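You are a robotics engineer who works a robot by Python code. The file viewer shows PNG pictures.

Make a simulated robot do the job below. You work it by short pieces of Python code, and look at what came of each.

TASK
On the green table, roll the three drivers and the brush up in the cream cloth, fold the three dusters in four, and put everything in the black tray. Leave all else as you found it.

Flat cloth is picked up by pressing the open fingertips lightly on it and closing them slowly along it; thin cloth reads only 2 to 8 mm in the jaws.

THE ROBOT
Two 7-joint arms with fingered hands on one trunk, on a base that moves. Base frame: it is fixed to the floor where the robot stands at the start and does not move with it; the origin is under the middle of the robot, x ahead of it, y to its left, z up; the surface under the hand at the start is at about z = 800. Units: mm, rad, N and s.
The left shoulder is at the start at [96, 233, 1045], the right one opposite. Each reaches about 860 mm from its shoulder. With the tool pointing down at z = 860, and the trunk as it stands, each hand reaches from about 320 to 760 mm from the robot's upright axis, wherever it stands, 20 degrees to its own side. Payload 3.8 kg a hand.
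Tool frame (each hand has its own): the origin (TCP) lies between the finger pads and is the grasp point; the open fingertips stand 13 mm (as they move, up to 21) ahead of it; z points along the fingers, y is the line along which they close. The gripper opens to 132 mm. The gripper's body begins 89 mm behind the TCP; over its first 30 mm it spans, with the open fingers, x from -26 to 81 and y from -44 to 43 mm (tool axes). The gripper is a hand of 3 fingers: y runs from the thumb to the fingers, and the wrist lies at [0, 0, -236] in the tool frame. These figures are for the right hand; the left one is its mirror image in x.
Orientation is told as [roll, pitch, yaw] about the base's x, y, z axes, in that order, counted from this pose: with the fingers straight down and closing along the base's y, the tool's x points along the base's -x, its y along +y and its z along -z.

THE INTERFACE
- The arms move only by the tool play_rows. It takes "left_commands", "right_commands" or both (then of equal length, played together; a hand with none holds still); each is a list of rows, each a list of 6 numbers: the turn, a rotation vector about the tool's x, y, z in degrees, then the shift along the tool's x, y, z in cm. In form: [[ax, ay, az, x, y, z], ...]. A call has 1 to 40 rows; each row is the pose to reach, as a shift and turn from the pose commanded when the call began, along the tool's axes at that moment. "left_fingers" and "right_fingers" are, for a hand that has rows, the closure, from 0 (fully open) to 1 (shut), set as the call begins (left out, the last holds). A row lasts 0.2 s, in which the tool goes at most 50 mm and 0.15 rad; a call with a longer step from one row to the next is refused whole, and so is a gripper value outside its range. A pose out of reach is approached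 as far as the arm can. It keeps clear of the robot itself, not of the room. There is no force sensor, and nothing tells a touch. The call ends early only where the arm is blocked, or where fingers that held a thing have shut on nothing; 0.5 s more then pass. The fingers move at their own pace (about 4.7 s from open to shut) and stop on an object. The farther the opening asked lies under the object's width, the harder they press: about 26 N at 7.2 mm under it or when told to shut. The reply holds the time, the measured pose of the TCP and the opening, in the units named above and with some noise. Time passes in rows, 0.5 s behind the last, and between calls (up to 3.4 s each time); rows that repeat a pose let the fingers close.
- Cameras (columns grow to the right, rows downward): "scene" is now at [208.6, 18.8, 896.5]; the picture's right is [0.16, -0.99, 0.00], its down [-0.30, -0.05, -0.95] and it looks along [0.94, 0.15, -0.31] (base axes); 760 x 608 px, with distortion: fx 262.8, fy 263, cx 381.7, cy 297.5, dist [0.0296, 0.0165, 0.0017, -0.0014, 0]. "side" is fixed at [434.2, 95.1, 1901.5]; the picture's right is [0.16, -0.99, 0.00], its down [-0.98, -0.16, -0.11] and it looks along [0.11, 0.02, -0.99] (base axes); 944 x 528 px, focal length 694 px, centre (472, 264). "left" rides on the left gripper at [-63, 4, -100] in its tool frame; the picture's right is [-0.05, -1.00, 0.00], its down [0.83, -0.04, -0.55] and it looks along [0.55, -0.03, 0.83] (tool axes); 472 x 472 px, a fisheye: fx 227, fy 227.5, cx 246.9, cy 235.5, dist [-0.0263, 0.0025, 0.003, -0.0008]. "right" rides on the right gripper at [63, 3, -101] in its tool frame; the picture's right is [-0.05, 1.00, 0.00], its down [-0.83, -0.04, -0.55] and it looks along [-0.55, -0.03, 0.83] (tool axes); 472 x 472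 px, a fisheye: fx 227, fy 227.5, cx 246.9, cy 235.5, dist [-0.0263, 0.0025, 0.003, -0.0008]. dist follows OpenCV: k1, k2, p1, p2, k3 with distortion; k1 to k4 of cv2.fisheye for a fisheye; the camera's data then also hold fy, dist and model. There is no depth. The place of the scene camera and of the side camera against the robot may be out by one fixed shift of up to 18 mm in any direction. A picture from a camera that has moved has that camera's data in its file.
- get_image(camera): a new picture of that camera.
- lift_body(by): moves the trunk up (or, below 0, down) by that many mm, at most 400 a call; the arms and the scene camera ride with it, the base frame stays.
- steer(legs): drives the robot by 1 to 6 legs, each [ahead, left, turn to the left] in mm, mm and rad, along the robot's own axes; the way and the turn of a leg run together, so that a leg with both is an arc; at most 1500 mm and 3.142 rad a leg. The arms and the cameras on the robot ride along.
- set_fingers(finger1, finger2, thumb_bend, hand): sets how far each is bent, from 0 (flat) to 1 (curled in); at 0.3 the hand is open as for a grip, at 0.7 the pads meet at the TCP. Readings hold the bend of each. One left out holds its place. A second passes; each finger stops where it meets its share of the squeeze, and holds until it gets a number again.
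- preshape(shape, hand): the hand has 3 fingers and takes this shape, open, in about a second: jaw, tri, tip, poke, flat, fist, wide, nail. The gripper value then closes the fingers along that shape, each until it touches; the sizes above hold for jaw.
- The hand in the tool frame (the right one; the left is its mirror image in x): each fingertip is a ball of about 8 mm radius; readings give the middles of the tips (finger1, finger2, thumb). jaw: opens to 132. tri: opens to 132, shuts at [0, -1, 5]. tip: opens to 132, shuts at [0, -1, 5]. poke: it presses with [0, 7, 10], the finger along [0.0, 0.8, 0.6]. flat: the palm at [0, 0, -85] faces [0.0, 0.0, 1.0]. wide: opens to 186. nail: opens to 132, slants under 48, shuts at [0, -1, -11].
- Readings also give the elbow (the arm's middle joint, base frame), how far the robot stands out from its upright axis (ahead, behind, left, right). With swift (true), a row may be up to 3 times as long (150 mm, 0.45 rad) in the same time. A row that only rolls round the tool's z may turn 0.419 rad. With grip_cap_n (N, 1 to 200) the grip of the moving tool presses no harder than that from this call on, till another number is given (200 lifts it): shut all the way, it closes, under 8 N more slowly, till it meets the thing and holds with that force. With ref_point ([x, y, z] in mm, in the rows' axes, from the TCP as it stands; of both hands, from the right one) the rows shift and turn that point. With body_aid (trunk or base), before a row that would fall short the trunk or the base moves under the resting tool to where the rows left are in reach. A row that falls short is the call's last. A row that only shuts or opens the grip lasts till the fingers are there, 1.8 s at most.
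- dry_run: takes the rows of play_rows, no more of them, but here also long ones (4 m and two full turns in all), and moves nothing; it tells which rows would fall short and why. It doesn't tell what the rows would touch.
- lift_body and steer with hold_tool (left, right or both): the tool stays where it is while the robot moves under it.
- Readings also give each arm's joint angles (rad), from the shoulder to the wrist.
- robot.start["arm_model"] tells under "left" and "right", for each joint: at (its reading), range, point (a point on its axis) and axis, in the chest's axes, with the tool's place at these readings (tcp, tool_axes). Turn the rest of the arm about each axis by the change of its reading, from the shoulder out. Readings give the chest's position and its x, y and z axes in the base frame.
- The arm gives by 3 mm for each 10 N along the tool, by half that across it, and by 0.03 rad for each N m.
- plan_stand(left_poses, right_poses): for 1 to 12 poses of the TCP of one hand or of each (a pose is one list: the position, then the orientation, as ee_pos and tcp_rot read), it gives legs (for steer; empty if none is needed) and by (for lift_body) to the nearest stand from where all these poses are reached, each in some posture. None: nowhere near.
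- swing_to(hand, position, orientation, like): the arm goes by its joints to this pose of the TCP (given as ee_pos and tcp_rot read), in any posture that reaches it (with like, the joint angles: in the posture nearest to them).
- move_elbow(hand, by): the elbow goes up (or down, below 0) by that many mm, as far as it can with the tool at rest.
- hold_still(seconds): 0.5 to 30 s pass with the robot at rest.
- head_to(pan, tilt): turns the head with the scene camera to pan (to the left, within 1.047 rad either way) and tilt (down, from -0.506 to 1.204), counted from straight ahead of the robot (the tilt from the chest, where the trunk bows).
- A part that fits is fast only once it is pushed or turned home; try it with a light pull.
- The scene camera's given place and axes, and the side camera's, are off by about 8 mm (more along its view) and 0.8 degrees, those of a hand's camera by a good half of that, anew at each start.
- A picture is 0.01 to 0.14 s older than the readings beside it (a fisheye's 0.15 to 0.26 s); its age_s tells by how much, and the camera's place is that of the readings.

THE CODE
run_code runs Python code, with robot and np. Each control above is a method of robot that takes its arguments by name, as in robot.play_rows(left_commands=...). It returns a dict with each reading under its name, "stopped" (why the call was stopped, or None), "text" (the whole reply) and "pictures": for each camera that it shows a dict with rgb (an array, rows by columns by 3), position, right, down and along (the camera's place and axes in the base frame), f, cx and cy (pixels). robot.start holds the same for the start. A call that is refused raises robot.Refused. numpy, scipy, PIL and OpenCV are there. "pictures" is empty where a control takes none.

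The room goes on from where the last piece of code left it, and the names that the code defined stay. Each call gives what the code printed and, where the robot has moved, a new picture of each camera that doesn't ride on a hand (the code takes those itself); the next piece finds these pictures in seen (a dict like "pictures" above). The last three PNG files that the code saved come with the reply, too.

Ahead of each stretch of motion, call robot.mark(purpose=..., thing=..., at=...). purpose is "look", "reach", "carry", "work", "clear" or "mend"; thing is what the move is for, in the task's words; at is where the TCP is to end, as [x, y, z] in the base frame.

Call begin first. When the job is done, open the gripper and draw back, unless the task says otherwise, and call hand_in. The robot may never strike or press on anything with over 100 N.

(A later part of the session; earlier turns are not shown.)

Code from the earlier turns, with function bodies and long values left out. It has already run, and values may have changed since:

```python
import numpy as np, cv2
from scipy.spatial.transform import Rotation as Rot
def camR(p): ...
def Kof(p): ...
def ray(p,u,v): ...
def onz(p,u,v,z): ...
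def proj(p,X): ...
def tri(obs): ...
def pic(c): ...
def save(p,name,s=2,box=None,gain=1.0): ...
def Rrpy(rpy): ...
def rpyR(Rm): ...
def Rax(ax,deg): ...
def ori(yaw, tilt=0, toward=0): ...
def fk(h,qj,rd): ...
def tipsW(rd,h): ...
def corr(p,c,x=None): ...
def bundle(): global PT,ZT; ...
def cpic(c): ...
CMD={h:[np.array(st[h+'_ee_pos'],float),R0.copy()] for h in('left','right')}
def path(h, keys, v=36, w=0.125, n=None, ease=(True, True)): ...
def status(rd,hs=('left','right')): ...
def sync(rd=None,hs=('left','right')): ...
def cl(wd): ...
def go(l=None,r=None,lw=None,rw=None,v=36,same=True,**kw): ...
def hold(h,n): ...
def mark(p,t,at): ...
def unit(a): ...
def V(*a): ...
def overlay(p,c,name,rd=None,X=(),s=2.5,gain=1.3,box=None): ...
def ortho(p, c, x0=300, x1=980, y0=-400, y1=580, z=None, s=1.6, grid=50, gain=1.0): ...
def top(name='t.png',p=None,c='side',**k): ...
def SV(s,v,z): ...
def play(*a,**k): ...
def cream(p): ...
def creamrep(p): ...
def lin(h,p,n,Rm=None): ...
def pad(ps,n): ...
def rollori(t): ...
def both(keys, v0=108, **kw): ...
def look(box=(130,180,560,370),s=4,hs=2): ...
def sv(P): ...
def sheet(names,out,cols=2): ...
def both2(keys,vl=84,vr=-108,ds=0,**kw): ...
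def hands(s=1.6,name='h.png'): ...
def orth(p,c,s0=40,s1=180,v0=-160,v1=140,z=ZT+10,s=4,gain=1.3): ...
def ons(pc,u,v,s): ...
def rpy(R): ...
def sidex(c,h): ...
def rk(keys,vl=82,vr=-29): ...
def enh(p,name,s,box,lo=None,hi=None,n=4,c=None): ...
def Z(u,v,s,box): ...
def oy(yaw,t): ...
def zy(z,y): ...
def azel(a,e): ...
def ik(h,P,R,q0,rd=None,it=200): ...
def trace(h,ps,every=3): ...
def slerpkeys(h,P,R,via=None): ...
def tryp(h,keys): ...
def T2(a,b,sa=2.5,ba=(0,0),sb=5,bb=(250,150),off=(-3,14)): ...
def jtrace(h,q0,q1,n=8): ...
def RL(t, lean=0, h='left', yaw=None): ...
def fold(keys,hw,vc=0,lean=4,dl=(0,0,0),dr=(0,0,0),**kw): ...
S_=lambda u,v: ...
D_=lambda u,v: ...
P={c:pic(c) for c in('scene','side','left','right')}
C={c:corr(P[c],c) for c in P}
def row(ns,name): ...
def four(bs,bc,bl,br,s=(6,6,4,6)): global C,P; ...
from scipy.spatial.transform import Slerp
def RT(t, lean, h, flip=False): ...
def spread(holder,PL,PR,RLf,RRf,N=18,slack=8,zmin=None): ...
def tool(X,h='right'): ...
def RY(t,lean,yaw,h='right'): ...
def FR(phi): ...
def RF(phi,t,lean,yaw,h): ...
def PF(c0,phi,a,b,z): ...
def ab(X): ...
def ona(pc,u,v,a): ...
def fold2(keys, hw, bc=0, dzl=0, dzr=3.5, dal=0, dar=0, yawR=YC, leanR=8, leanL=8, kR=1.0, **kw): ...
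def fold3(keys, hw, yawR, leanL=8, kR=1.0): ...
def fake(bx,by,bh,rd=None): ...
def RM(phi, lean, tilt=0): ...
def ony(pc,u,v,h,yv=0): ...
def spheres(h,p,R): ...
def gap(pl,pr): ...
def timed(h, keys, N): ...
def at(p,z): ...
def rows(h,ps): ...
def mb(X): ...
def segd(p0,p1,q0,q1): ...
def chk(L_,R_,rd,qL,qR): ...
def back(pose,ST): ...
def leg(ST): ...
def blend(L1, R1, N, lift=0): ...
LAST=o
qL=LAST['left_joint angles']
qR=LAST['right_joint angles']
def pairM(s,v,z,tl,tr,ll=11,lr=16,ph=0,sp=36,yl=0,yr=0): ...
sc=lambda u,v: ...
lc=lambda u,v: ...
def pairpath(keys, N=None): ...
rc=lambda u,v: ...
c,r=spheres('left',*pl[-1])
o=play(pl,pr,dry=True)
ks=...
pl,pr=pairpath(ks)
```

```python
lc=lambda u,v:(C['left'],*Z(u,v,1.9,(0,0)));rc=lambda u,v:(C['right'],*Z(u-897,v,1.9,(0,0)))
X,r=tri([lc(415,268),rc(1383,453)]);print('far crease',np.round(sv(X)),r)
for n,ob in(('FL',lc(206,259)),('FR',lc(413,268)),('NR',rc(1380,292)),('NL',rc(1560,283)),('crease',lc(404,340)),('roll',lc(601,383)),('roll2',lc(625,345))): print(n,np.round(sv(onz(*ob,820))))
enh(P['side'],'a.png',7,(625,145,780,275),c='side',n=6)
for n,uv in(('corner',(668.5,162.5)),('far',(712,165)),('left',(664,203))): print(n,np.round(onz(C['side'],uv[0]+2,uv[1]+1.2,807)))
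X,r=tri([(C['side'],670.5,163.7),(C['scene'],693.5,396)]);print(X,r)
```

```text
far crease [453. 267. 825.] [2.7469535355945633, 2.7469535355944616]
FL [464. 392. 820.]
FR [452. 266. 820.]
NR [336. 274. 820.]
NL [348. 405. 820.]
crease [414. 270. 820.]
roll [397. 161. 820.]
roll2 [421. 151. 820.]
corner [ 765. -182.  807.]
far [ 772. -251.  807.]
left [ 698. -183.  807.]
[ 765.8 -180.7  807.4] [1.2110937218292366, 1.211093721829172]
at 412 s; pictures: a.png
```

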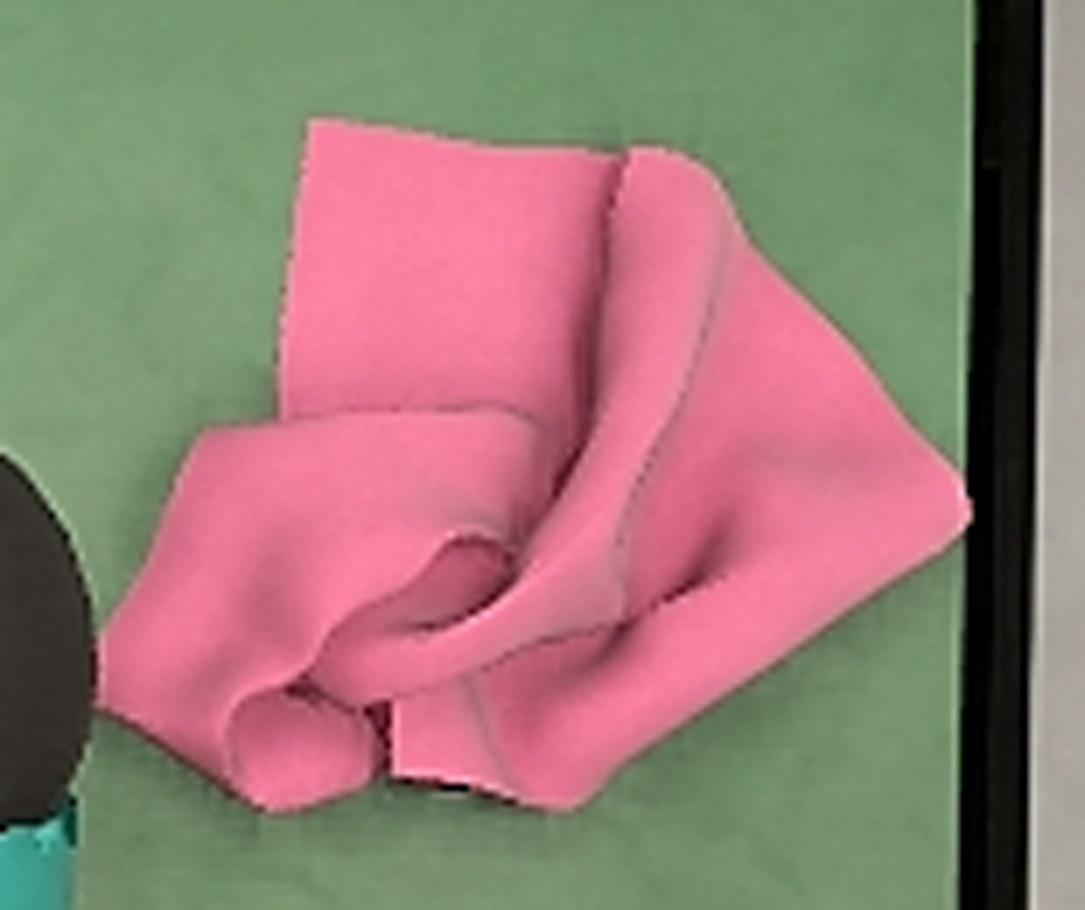

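```python
BK=(27,16,0.081)
def fwd(pose,ST):
    x,y,h=LAST['robot x, y, heading'];Rz=Rax([0,0,1],np.degrees(h-ST[2]))
    return Rz@(pose[0]-V(ST[0],ST[1],0))+V(x,y,0),Rz@pose[1]
def LU(az,el): return zy(azel(az,el),azel(az+90,0))   # left hand level, camera above
def LD(az,el): return zy(azel(az,el),azel(az-90,0))   # left hand level, camera below
Wl=fwd((V(540,235,1000),LU(-62,-35)),BK);print(np.round(Wl[0]))
G=V(748,-210.5,819);Rg=ori(3)
kr=[(3,V(690,270,945),RM(0,10,14)),(8,V(700,50,935),ori(4,6,4)),(13,V(738,-170,890),Rg),(16,at(G,848),Rg)]
kl=[(3,V(785,362,950),RM(0,6,-2)),(16,*Wl)]
pl=timed('left',kl,16);pr=timed('right',kr,16);print(gap(pl,pr));trace('left',pl,2)
o=play(pl,pr,dry=True)
```

```text
[ 620.  401. 1000.]
TOO FAST left 19 0.16
TOO FAST right 53 0.058
[47, 54, 67, 63, 79, 114, 159, 207, 261, 322, 381, 436, 476, 504, 529, 547]
1 [2.27, 0.63, -1.31, 0.71, -1.51, 1.7, -1.08] 0.0 elbow [ 492.  448. 1117.] wrist [ 770.  357. 1181.]
3 [2.24, 0.76, -1.27, 0.92, -1.49, 1.66, -1.02] 0.0 elbow [ 479.  489. 1119.] wrist [ 747.  376. 1189.]
5 [2.21, 0.9, -1.23, 1.15, -1.48, 1.6, -1.02] 0.0 elbow [ 461.  530. 1118.] wrist [ 716.  393. 1194.]
7 [2.16, 1.04, -1.18, 1.37, -1.46, 1.52, -1.05] 0.0 elbow [ 435.  572. 1114.] wrist [ 677.  416. 1196.]
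9 [2.08, 1.2, -1.1, 1.58, -1.43, 1.39, -1.15] 0.0 elbow [ 400.  613. 1107.] wrist [ 633.  445. 1192.]
11 [1.97, 1.37, -1.01, 1.76, -1.36, 1.23, -1.33] 0.0 elbow [ 356.  650. 1097.] wrist [ 588.  481. 1181.]
13 [1.81, 1.54, -0.9, 1.9, -1.2, 1.03, -1.63] 0.0 elbow [ 303.  679. 1090.] wrist [ 547.  521. 1162.]
15 [1.57, 1.7, -0.78, 1.97, -0.86, 0.84, -2.16] 0.0 elbow [ 249.  695. 1091.] wrist [ 514.  563. 1136.]
every row is in reach
left fingertips at the last pose, as now bent (base frame): [[642.0, 401.0, 1006.0], [634.0, 413.0, 987.0], [606.0, 387.0, 998.0]]
right fingertips at the last pose, as now bent (base frame): [[734.0, -193.0, 843.0], [758.0, -191.0, 843.0], [748.0, -231.0, 843.0]]
at 412 s; pictures: scene, side
```

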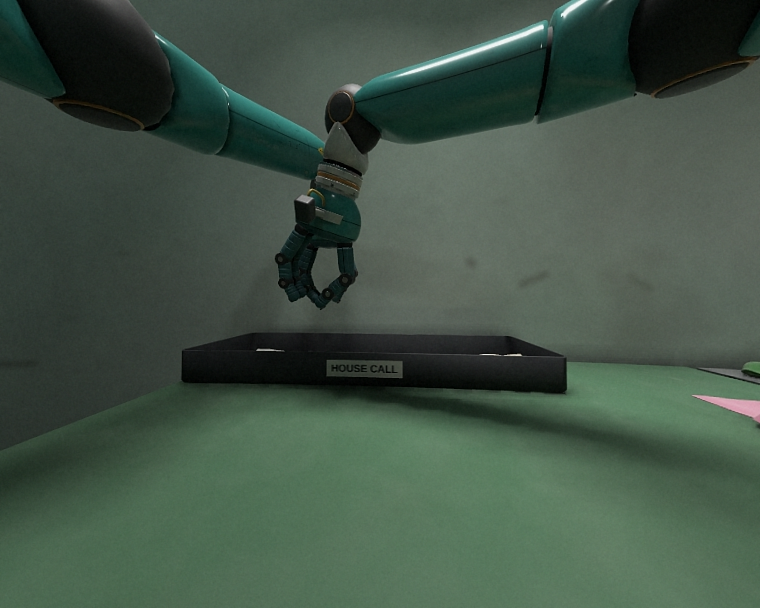

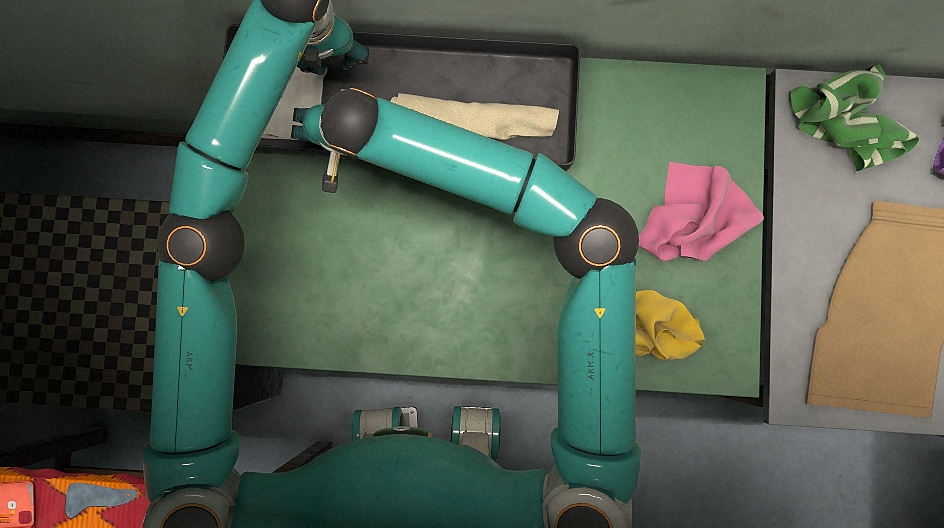

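```python
kr=[(3,V(692,280,945),RM(0,10,14)),(9,V(700,50,935),ori(4,6,4)),(15,V(739,-175,886),Rg),(18,at(G,845),Rg)]
Rw=Slerp([0,1],Rot.from_matrix([RM(0,6,-2),Wl[1]]))(0.55).as_matrix()
kl=[(3,V(788,358,947),RM(0,6,-2)),(18,V(680,350,985),Rw)]
pl=timed('left',kl,18);pr=timed('right',kr,18);print(min(gap(pl,pr)));trace('left',pl,9)
o=play(pl,pr,dry=True)
if 'every row' in o['text']:
    mark('reach','pink duster',G);play(pl,pr,rw=30)
    overlay(pic('right'),'right','a.png',s=2.2,gain=1.2,X=[V(765.5,-181.5,807),at(G,807)])
```

```text
45
8 [2.2, 0.93, -1.21, 1.25, -1.48, 1.56, -1.0] 0.0 elbow [ 456.  540. 1117.] wrist [ 700.  385. 1194.]
17 [2.01, 1.31, -1.03, 1.83, -1.42, 1.24, -1.17] 0.0 elbow [ 373.  637. 1099.] wrist [ 580.  437. 1181.]
every row is in reach
left fingertips at the last pose, as now bent (base frame): [[700.0, 359.0, 984.0], [682.0, 368.0, 972.0], [672.0, 331.0, 984.0]]
right fingertips at the last pose, as now bent (base frame): [[734.0, -193.0, 840.0], [758.0, -191.0, 840.0], [748.0, -231.0, 840.0]]
left [679.7, 350.0, 984.9] err [-0.3  0.  -0.1] [0.2 0.1 0.2] w 20.4 tips [[-11.7, 18.1, 6.4], [11.9, 17.3, 5.2], [0.1, -20.1, 3.4]] q [2.0, 1.3, -1.02, 1.84, -1.43, 1.24, -1.16]
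right [746.9, -210.5, 844.3] err [-1.1  0.  -0.7] [-0.2 -0.  -0.2] w 29.8 tips [[12.2, 23.2, 4.9], [-12.1, 23.3, 5.0], [-0.2, -24.1, 3.8]] q [2.07, 1.59, -1.61, 1.46, 1.82, -1.44, -1.15]
at 416 s; pictures: scene, side, a.png
```

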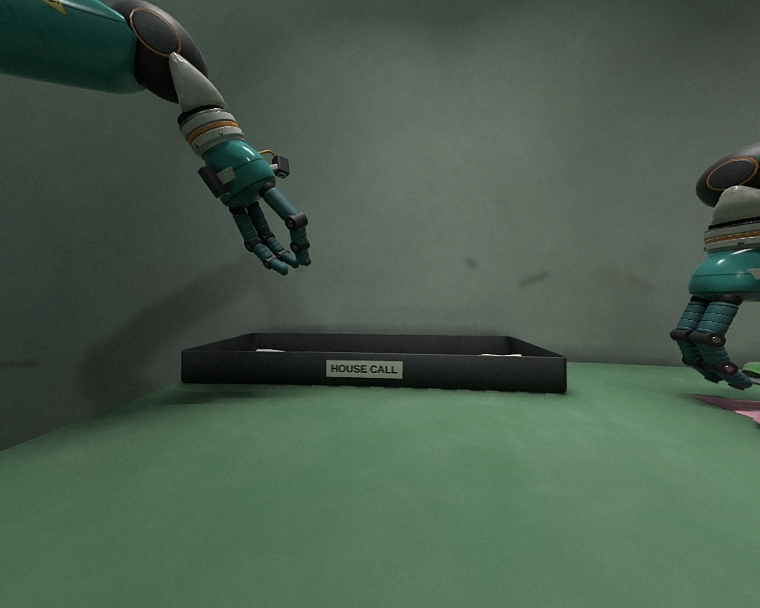

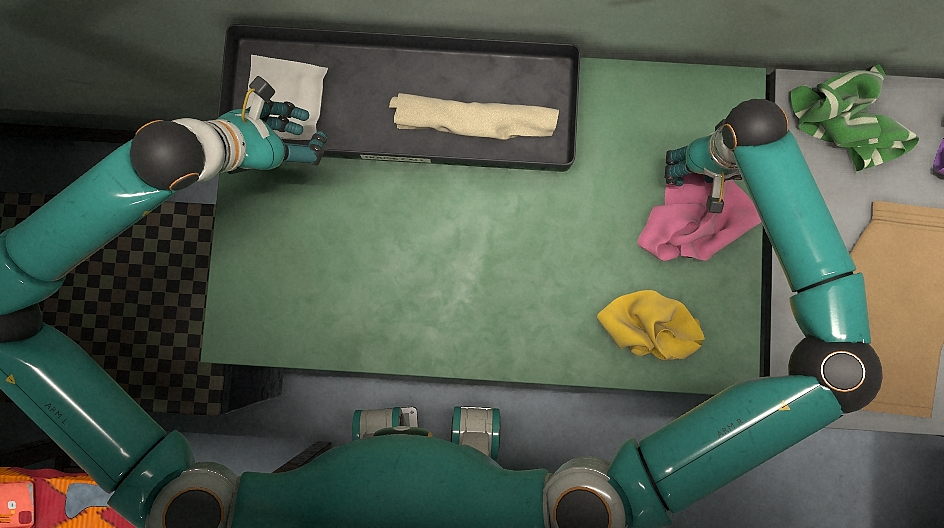

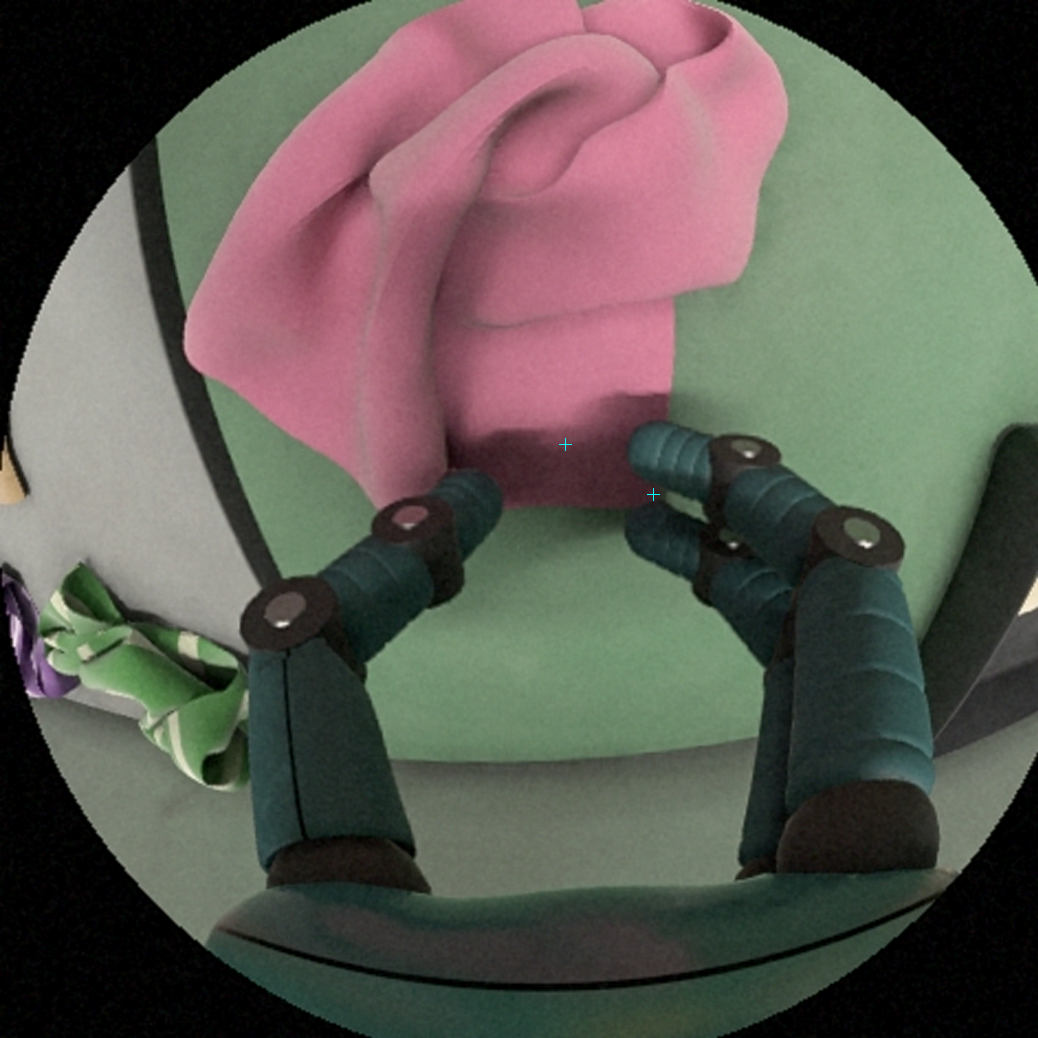

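```python
cr=cpic('right')
for n,uv,z in(('left1',(668,400),809),('left2',(674,310),809),('far1',(560,506),809),('far2',(620,507),809),('fold',(447,450),825),('over',(560,319),815)): print(n,np.round(onz(cr,*Z(*uv,2.2,(0,0)),z),1))
```

```text
left1 [ 732.2 -180.5  809. ]
left2 [ 705.1 -180.8  809. ]
far1 [ 769. -212.  809.]
far2 [ 769.3 -192.5  809. ]
fold [ 741.  -243.1  825. ]
over [ 707.7 -212.4  815. ]
at 416 s; pictures: none, as the robot has not moved
```

```python
G=V(749,-209.5,817.3)
pr=timed('right',[(2,at(G,827),Rg),(4,G,Rg)],4);play(None,pr)
play(None,[pr[-1]]*6,rw=0,grip_cap_n=20)
mark('carry','pink duster',V(720,60,1155))
pr=timed('right',[(2,at(G,821),Rg),(4,at(G,835),Rg),(7,G+V(-8,4,70),Rg)],7);play(None,pr)
four((600,100,830,300),(600,250,760,450),(0,0,472,472),(120,100,380,360),s=(3.3,3.3,1.5,3.3))
```

```text
right [748.3, -209.0, 819.8] err [-0.7  0.5  2.5] [-0.1 -0.2 -0.2] w 30.0 tips [[12.2, 23.2, 4.9], [-11.7, 21.8, 5.5], [-0.2, -24.1, 3.8]] q [2.01, 1.58, -1.61, 1.46, 1.81, -1.38, -1.14]
right [748.8, -209.1, 820.2] err [-0.2  0.4  2.9] [-0.2 -0.3 -0.2] w 0.0 tips [[11.6, 4.9, 5.3], [-11.7, 6.0, 4.4], [-0.2, -4.3, 4.0]] q [2.02, 1.58, -1.61, 1.47, 1.81, -1.38, -1.14]
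right [740.2, -205.6, 887.8] err [-0.8 -0.1  0.5] [-0.2 -0.1 -0.2] w 0.0 tips [[11.6, 4.9, 5.3], [-11.7, 6.0, 4.4], [-0.2, -4.3, 4.0]] q [2.11, 1.61, -1.53, 1.48, 1.82, -1.56, -1.12]
at 423 s; pictures: scene, side, a.png, b.png
```

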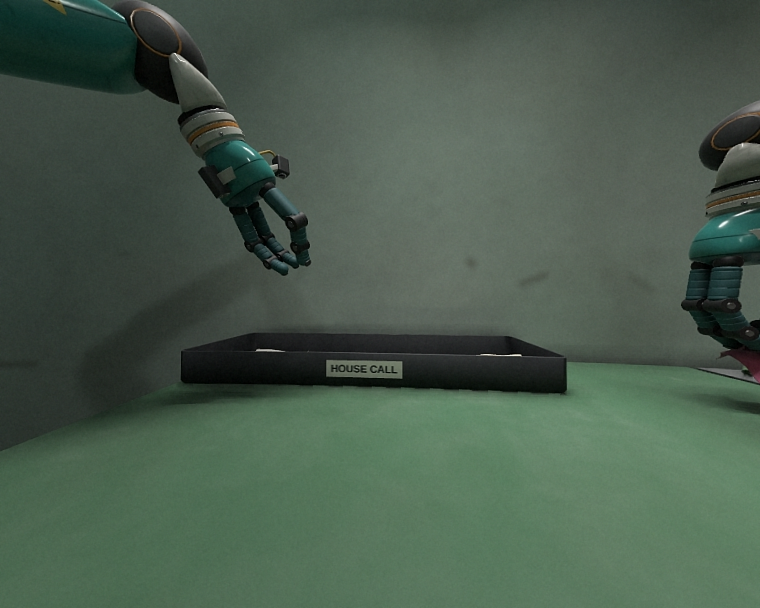

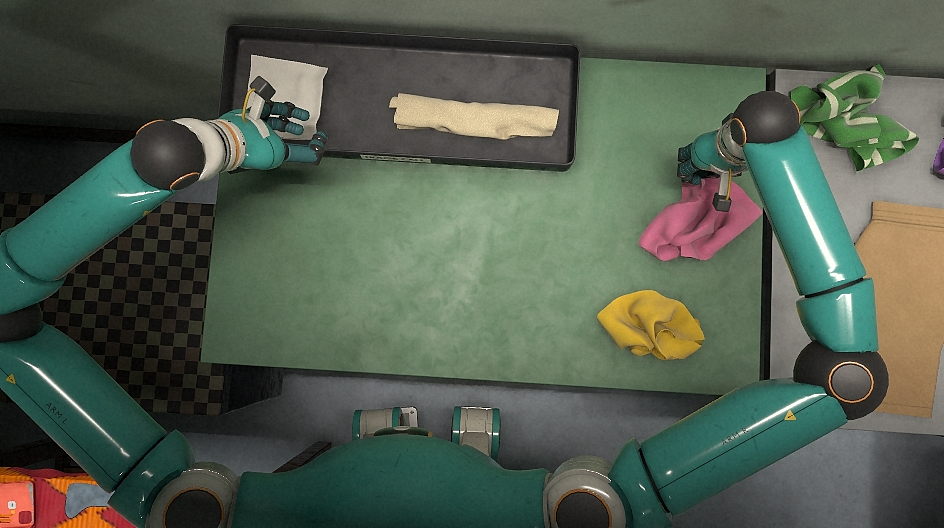

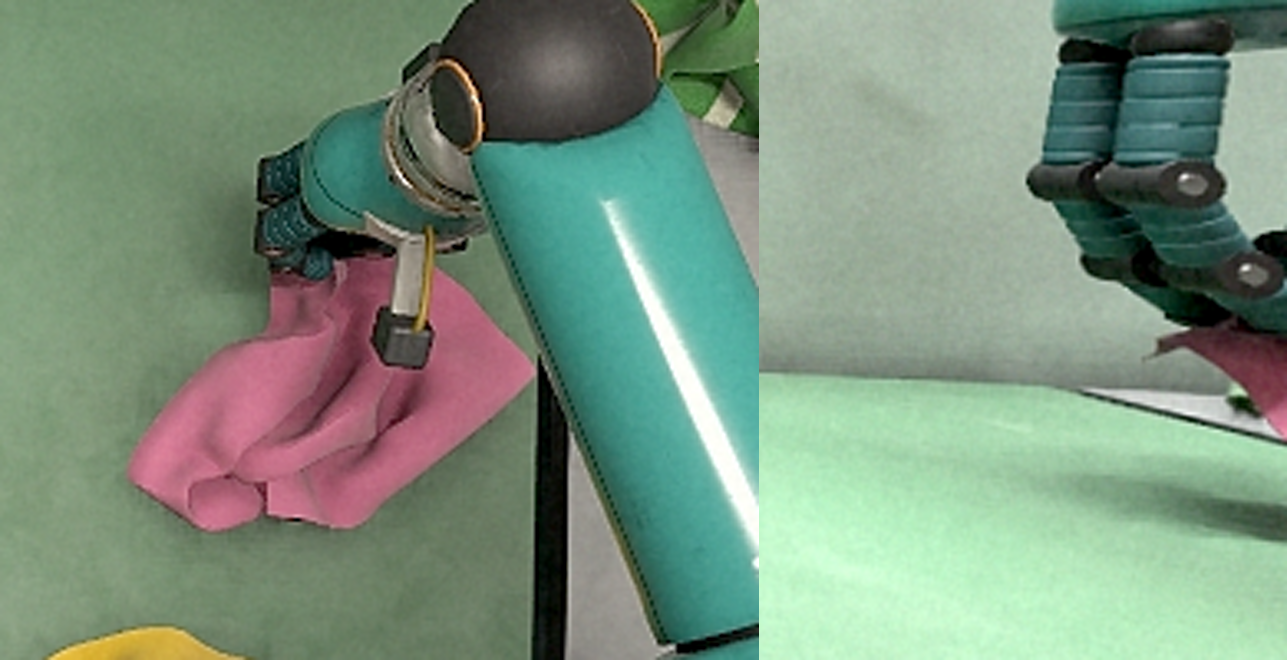

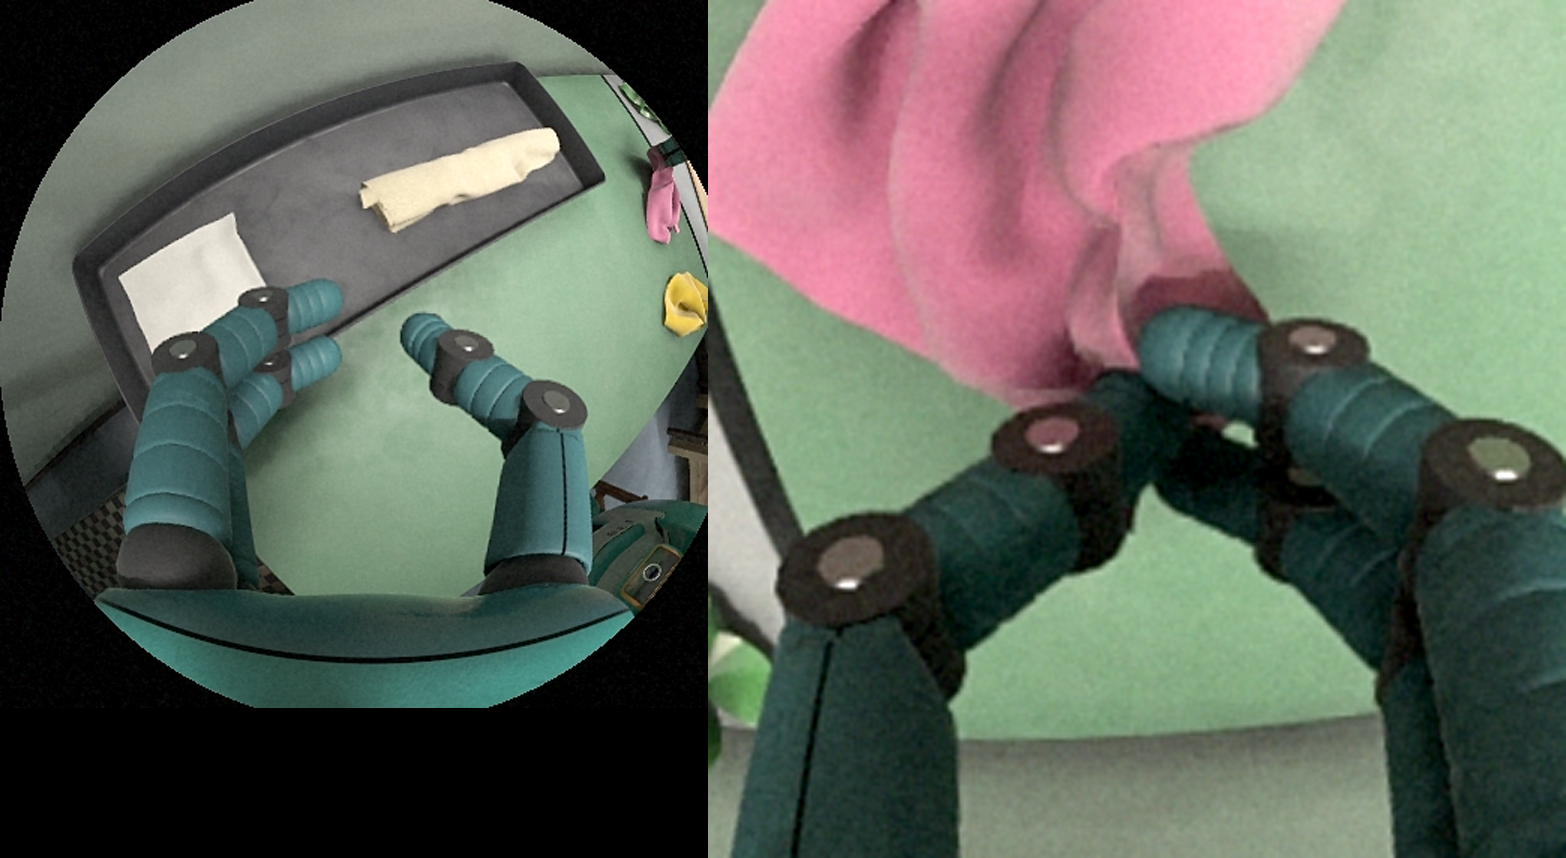

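```python
Rp=ori(-100,36,-10)
kr=[(5,V(722,-198,1005),ori(-18,6,30)),(11,V(688,-140,1125),ori(-58,20,10)),(19,V(620,25,1160),Rp)]
pr=timed('right',kr,19);trace('right',pr,4)
o=play(None,pr,dry=True)
if 'every row' in o['text']:
    play(None,pr)
    four((420,120,650,320),(380,120,640,450),(200,0,472,300),(60,40,400,360),s=(3.3,2.5,2.5,2.5))
```

```text
3 [2.28, 1.67, -1.46, 1.49, 1.85, -1.72, -0.83] 0.0 elbow [ 446. -328. 1142.] wrist [ 710. -210. 1219.]
7 [2.46, 1.69, -1.37, 1.55, 1.85, -1.83, -0.3] 0.0 elbow [ 432. -329. 1161.] wrist [ 657. -195. 1306.]
11 [2.59, 1.66, -1.3, 1.72, 1.8, -1.85, 0.38] 0.0 elbow [ 431. -322. 1179.] wrist [ 592. -137. 1351.]
15 [2.7, 1.52, -1.28, 1.91, 1.75, -1.88, 1.05] 0.0 elbow [ 449. -290. 1207.] wrist [ 527.  -43. 1357.]
18 [2.78, 1.29, -1.31, 1.97, 1.74, -1.93, 1.56] 0.0 elbow [ 473. -230. 1243.] wrist [ 483.   49. 1351.]
every row is in reach
right fingertips at the last pose, as now bent (base frame): [[629.0, 35.0, 1159.0], [625.0, 12.0, 1160.0], [619.0, 25.0, 1154.0]]
right [619.3, 24.7, 1160.5] err [-0.7 -0.3  0.5] [0.3 0.1 0.2] w 0.0 tips [[12.4, 5.0, 6.9], [-11.7, 4.4, 4.3], [0.2, -3.2, 3.7]] q [2.81, 1.3, -1.35, 1.97, 1.75, -1.91, 1.55]
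at 429 s; pictures: scene, side, a.png, b.png
```

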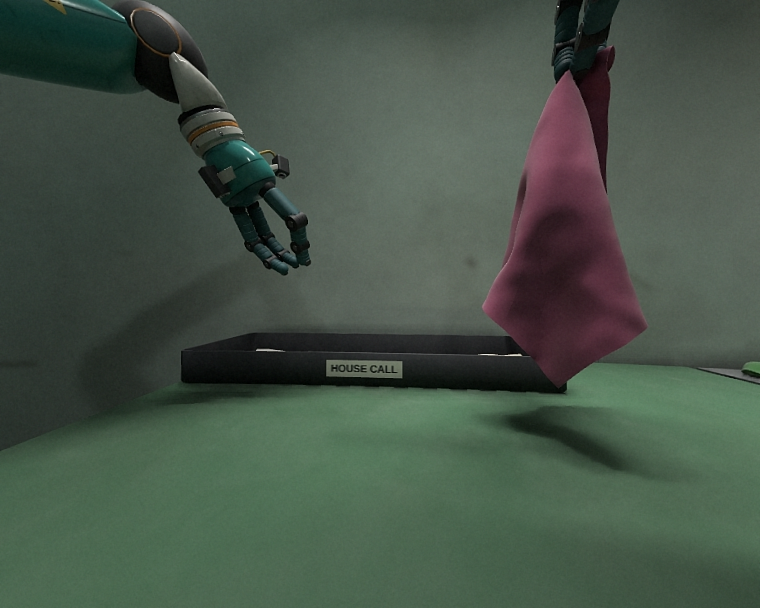

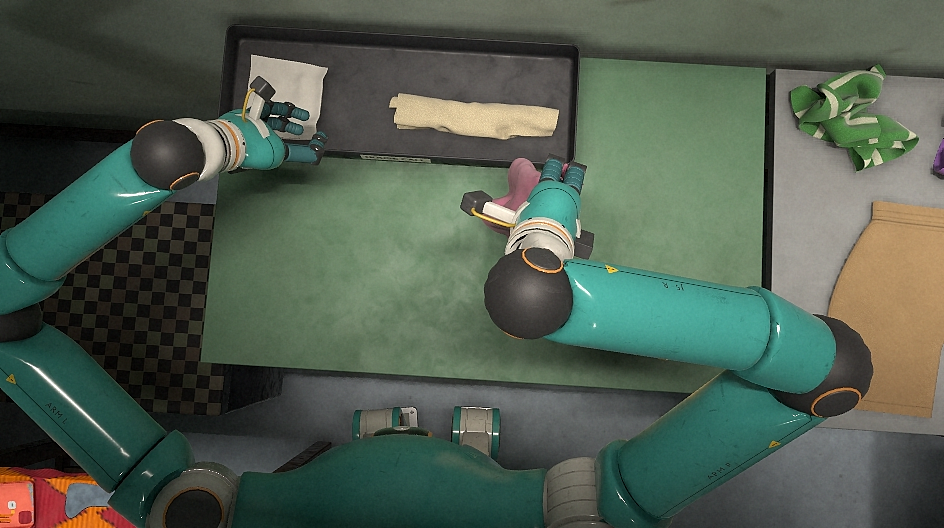

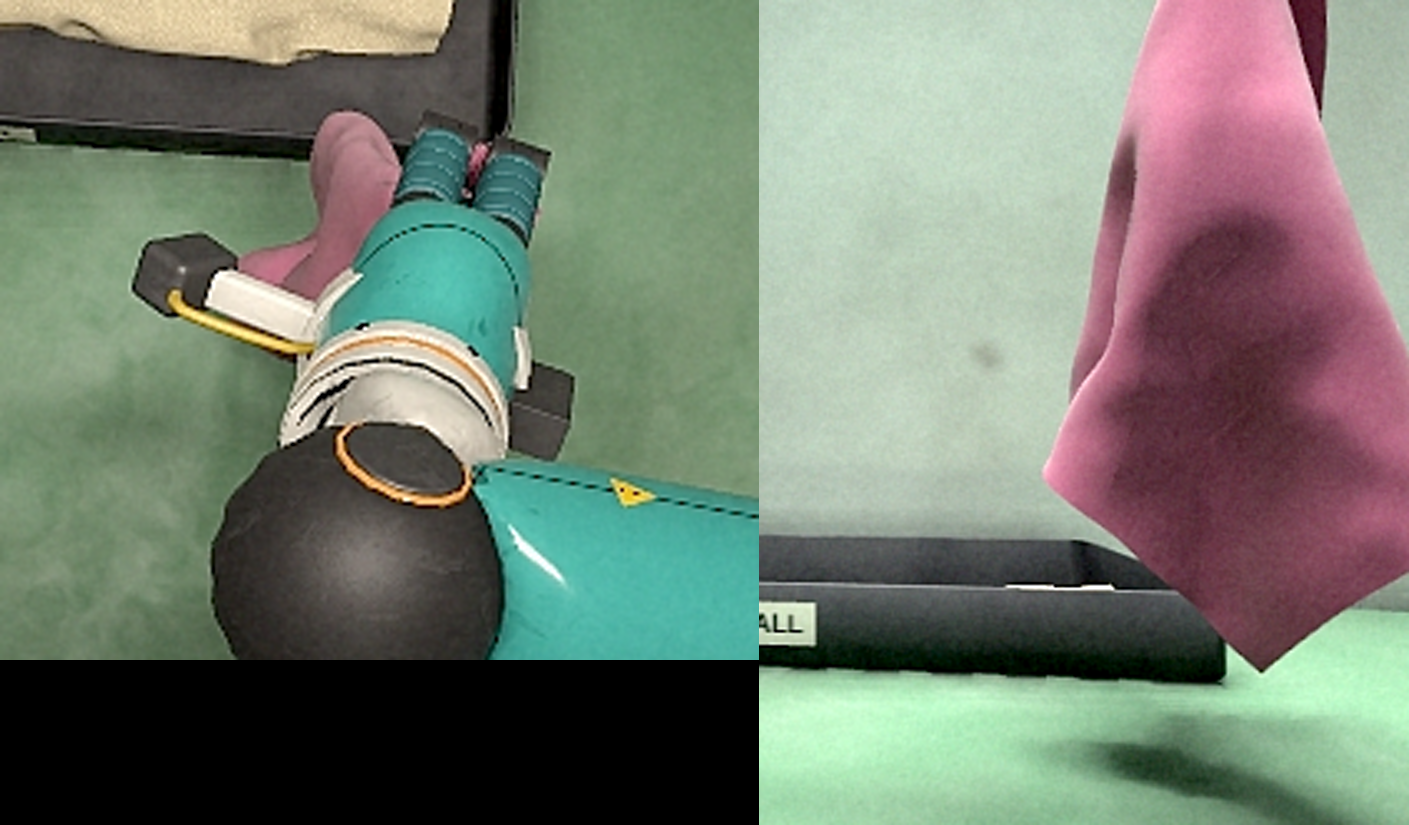

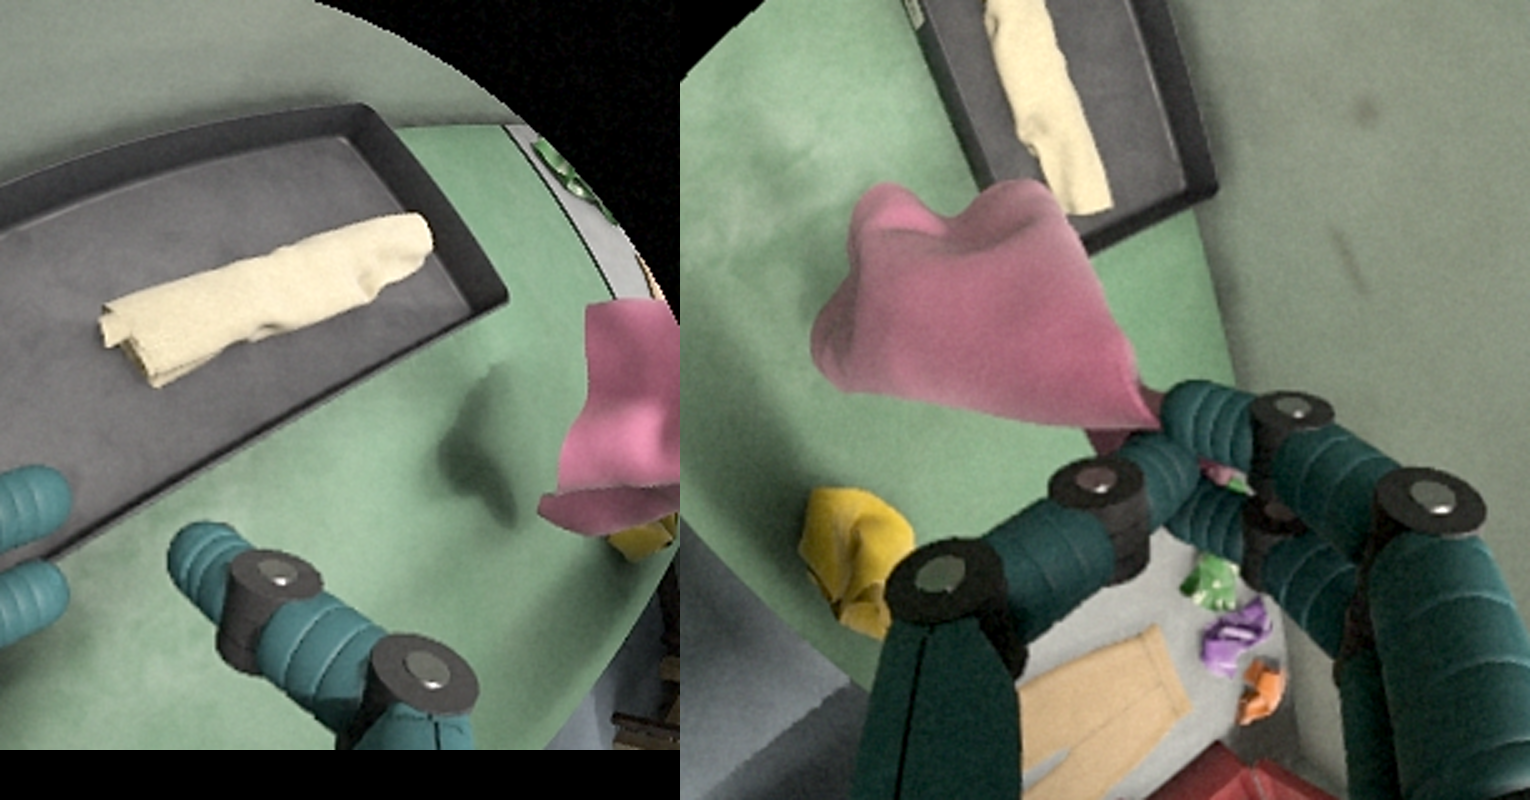

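```python
Pold,Cold=P,C
P0={c:pic(c) for c in('scene','side','left','right')};C0={c:corr(P0[c],c) for c in P0}
enh(P0['scene'],'c.png',3,(450,20,680,400),c='scene')
o=robot.steer(legs=[leg(BK)],hold_tool='right');LAST=o;sync(LAST);print(o['stopped'],o['robot x, y, heading'],np.round(CMD['left'][0]),np.round(CMD['right'][0]))
four((420,120,650,320),(280,110,520,400),(172,60,472,360),(60,40,400,360),s=(3.3,3,2.8,2.5))
```

```text
None [26.9, 14.8, 0.09] [592. 184. 985.] [ 619.   29. 1160.]
at 436 s; pictures: scene, side, c.png, a.png, b.png
```

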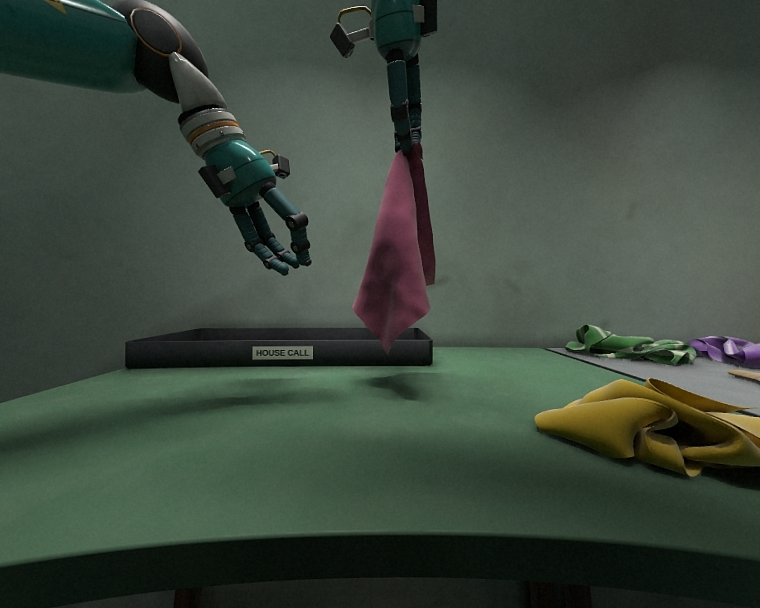

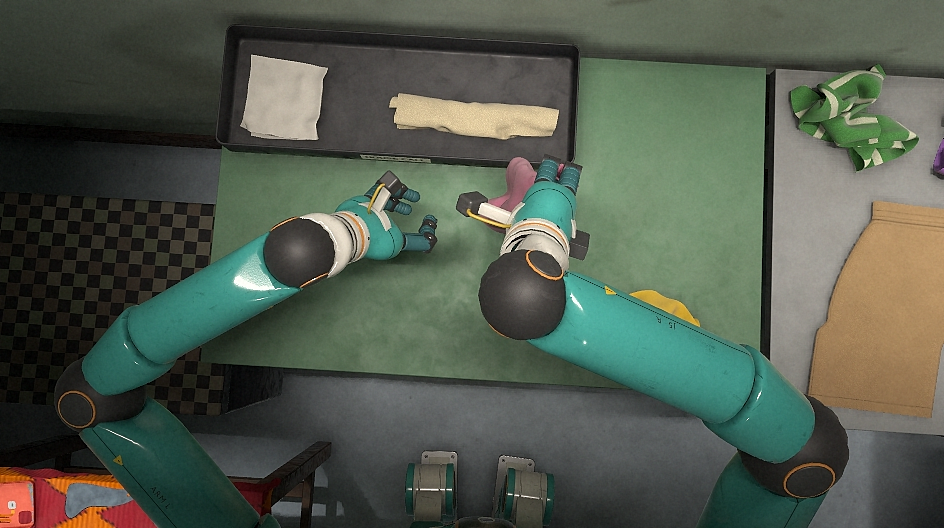

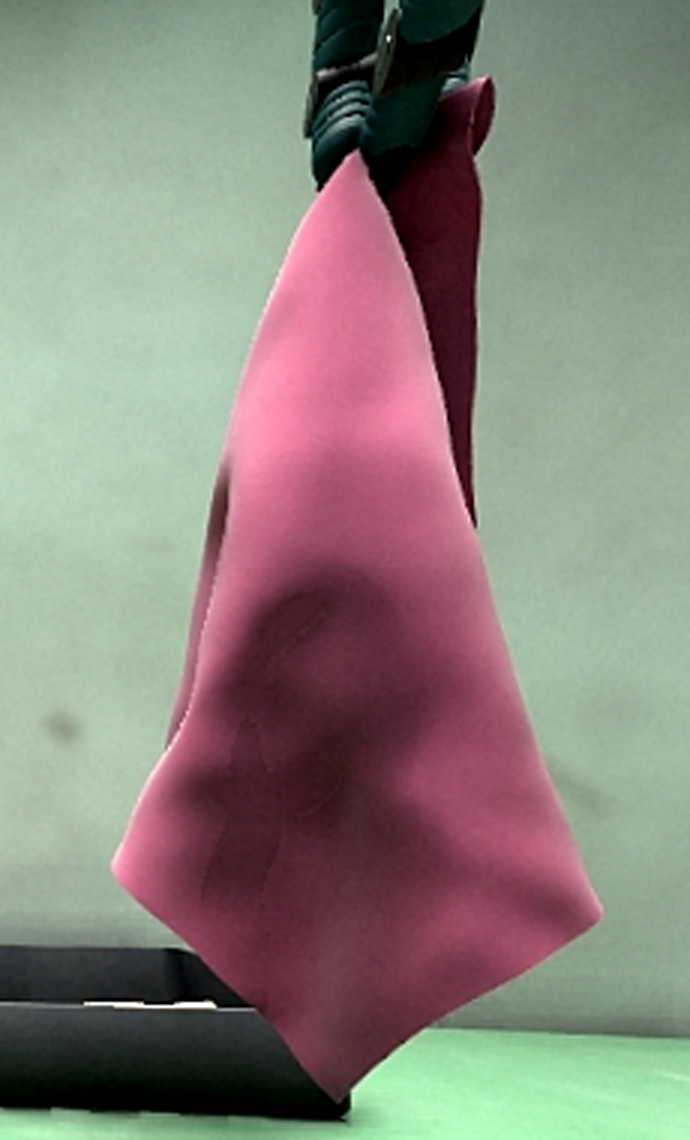

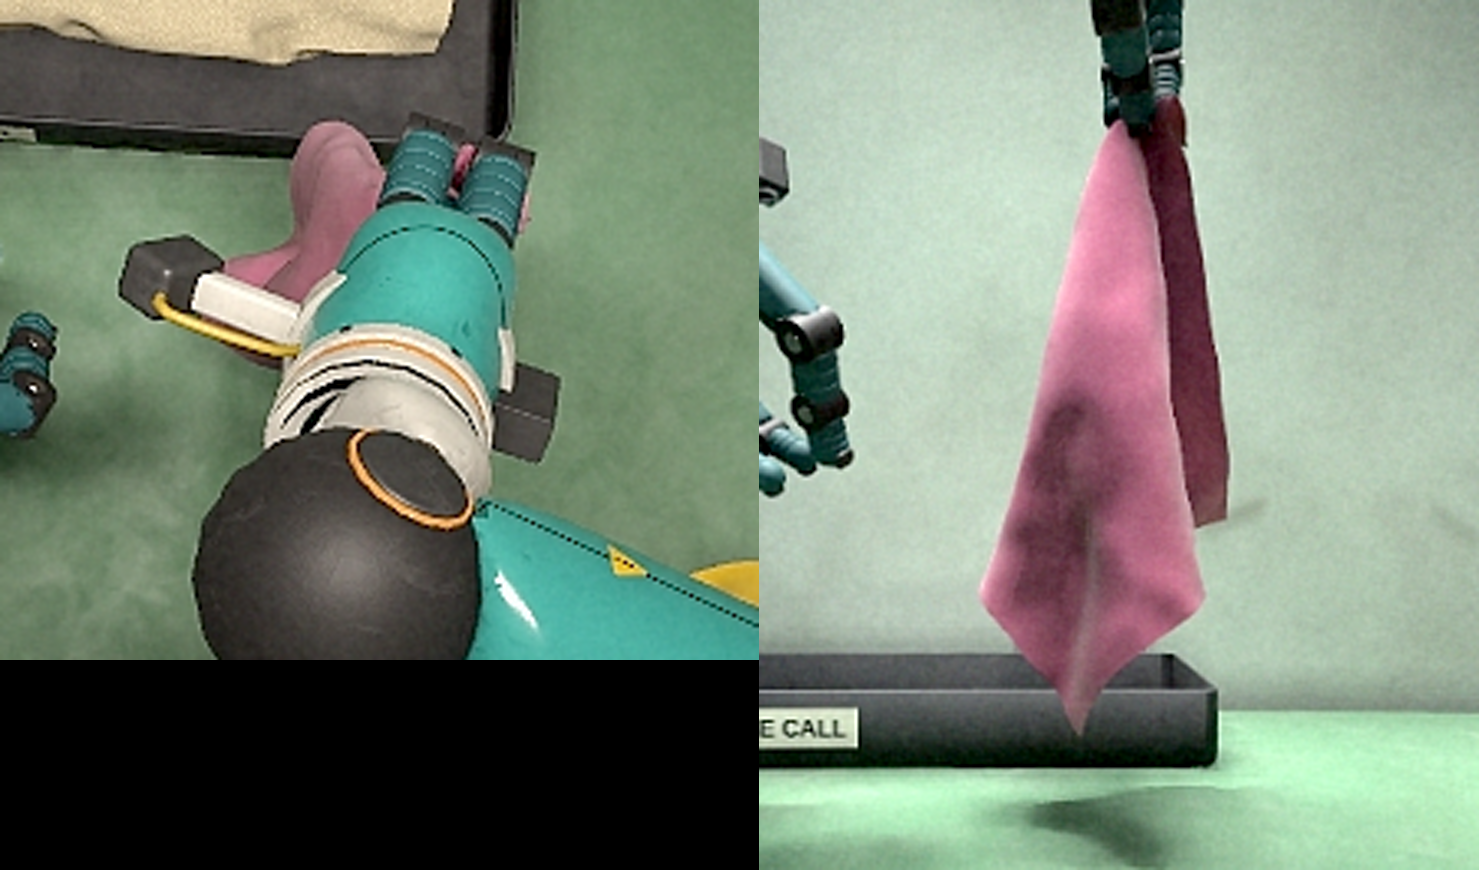

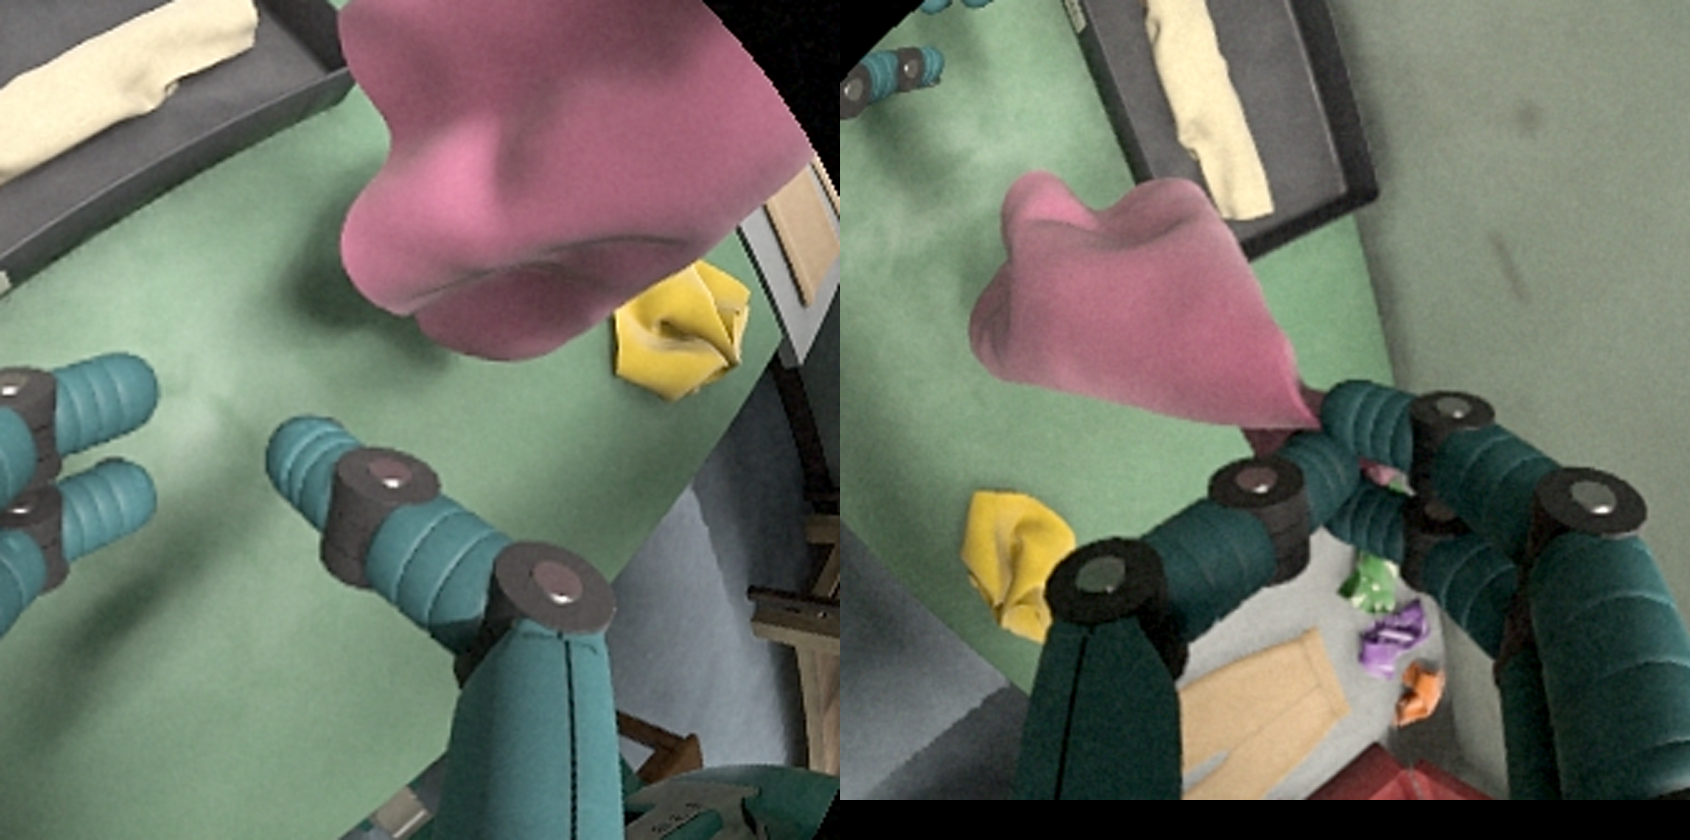

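```python
p0,R0_=CMD['right'];N=14
u=np.arange(1,N+1)/N;e=0.4*u+0.6*(3*u*u-2*u**3)
pr=[(p0,R0_@Rax([0,0,1],-172*x)) for x in e];print(np.round(pr[-1][1],2));trace('right',pr,7)
o=play(None,pr,dry=True)
if 'every row' in o['text']:
    mark('work','pink duster',p0);play(None,pr)
```

```text
[[-0.3 -0.8  0.6]
 [-1.   0.3 -0.1]
 [-0.1 -0.6 -0.8]]
6 [2.73, 0.77, -1.43, 1.34, 1.55, -1.75, -0.15] 0.0 elbow [ 392. -216. 1253.] wrist [ 482.   52. 1351.]
13 [2.73, 0.77, -1.43, 1.34, 1.56, -1.75, -1.65] 0.0 elbow [ 391. -216. 1254.] wrist [ 482.   52. 1351.]
every row is in reach
right fingertips at the last pose, as now bent (base frame): [[615.0, 19.0, 1151.0], [622.0, 42.0, 1155.0], [623.0, 28.0, 1159.0]]
right [619.0, 29.5, 1159.9] err [ 0.1  0.1 -0.2] [-0.   0.3  0.1] w 0.0 tips [[12.1, 4.6, 4.7], [-11.5, 4.7, 4.7], [-0.8, -2.1, 2.6]] q [2.71, 0.76, -1.41, 1.33, 1.54, -1.76, -1.65]
at 440 s; pictures: scene, side
```

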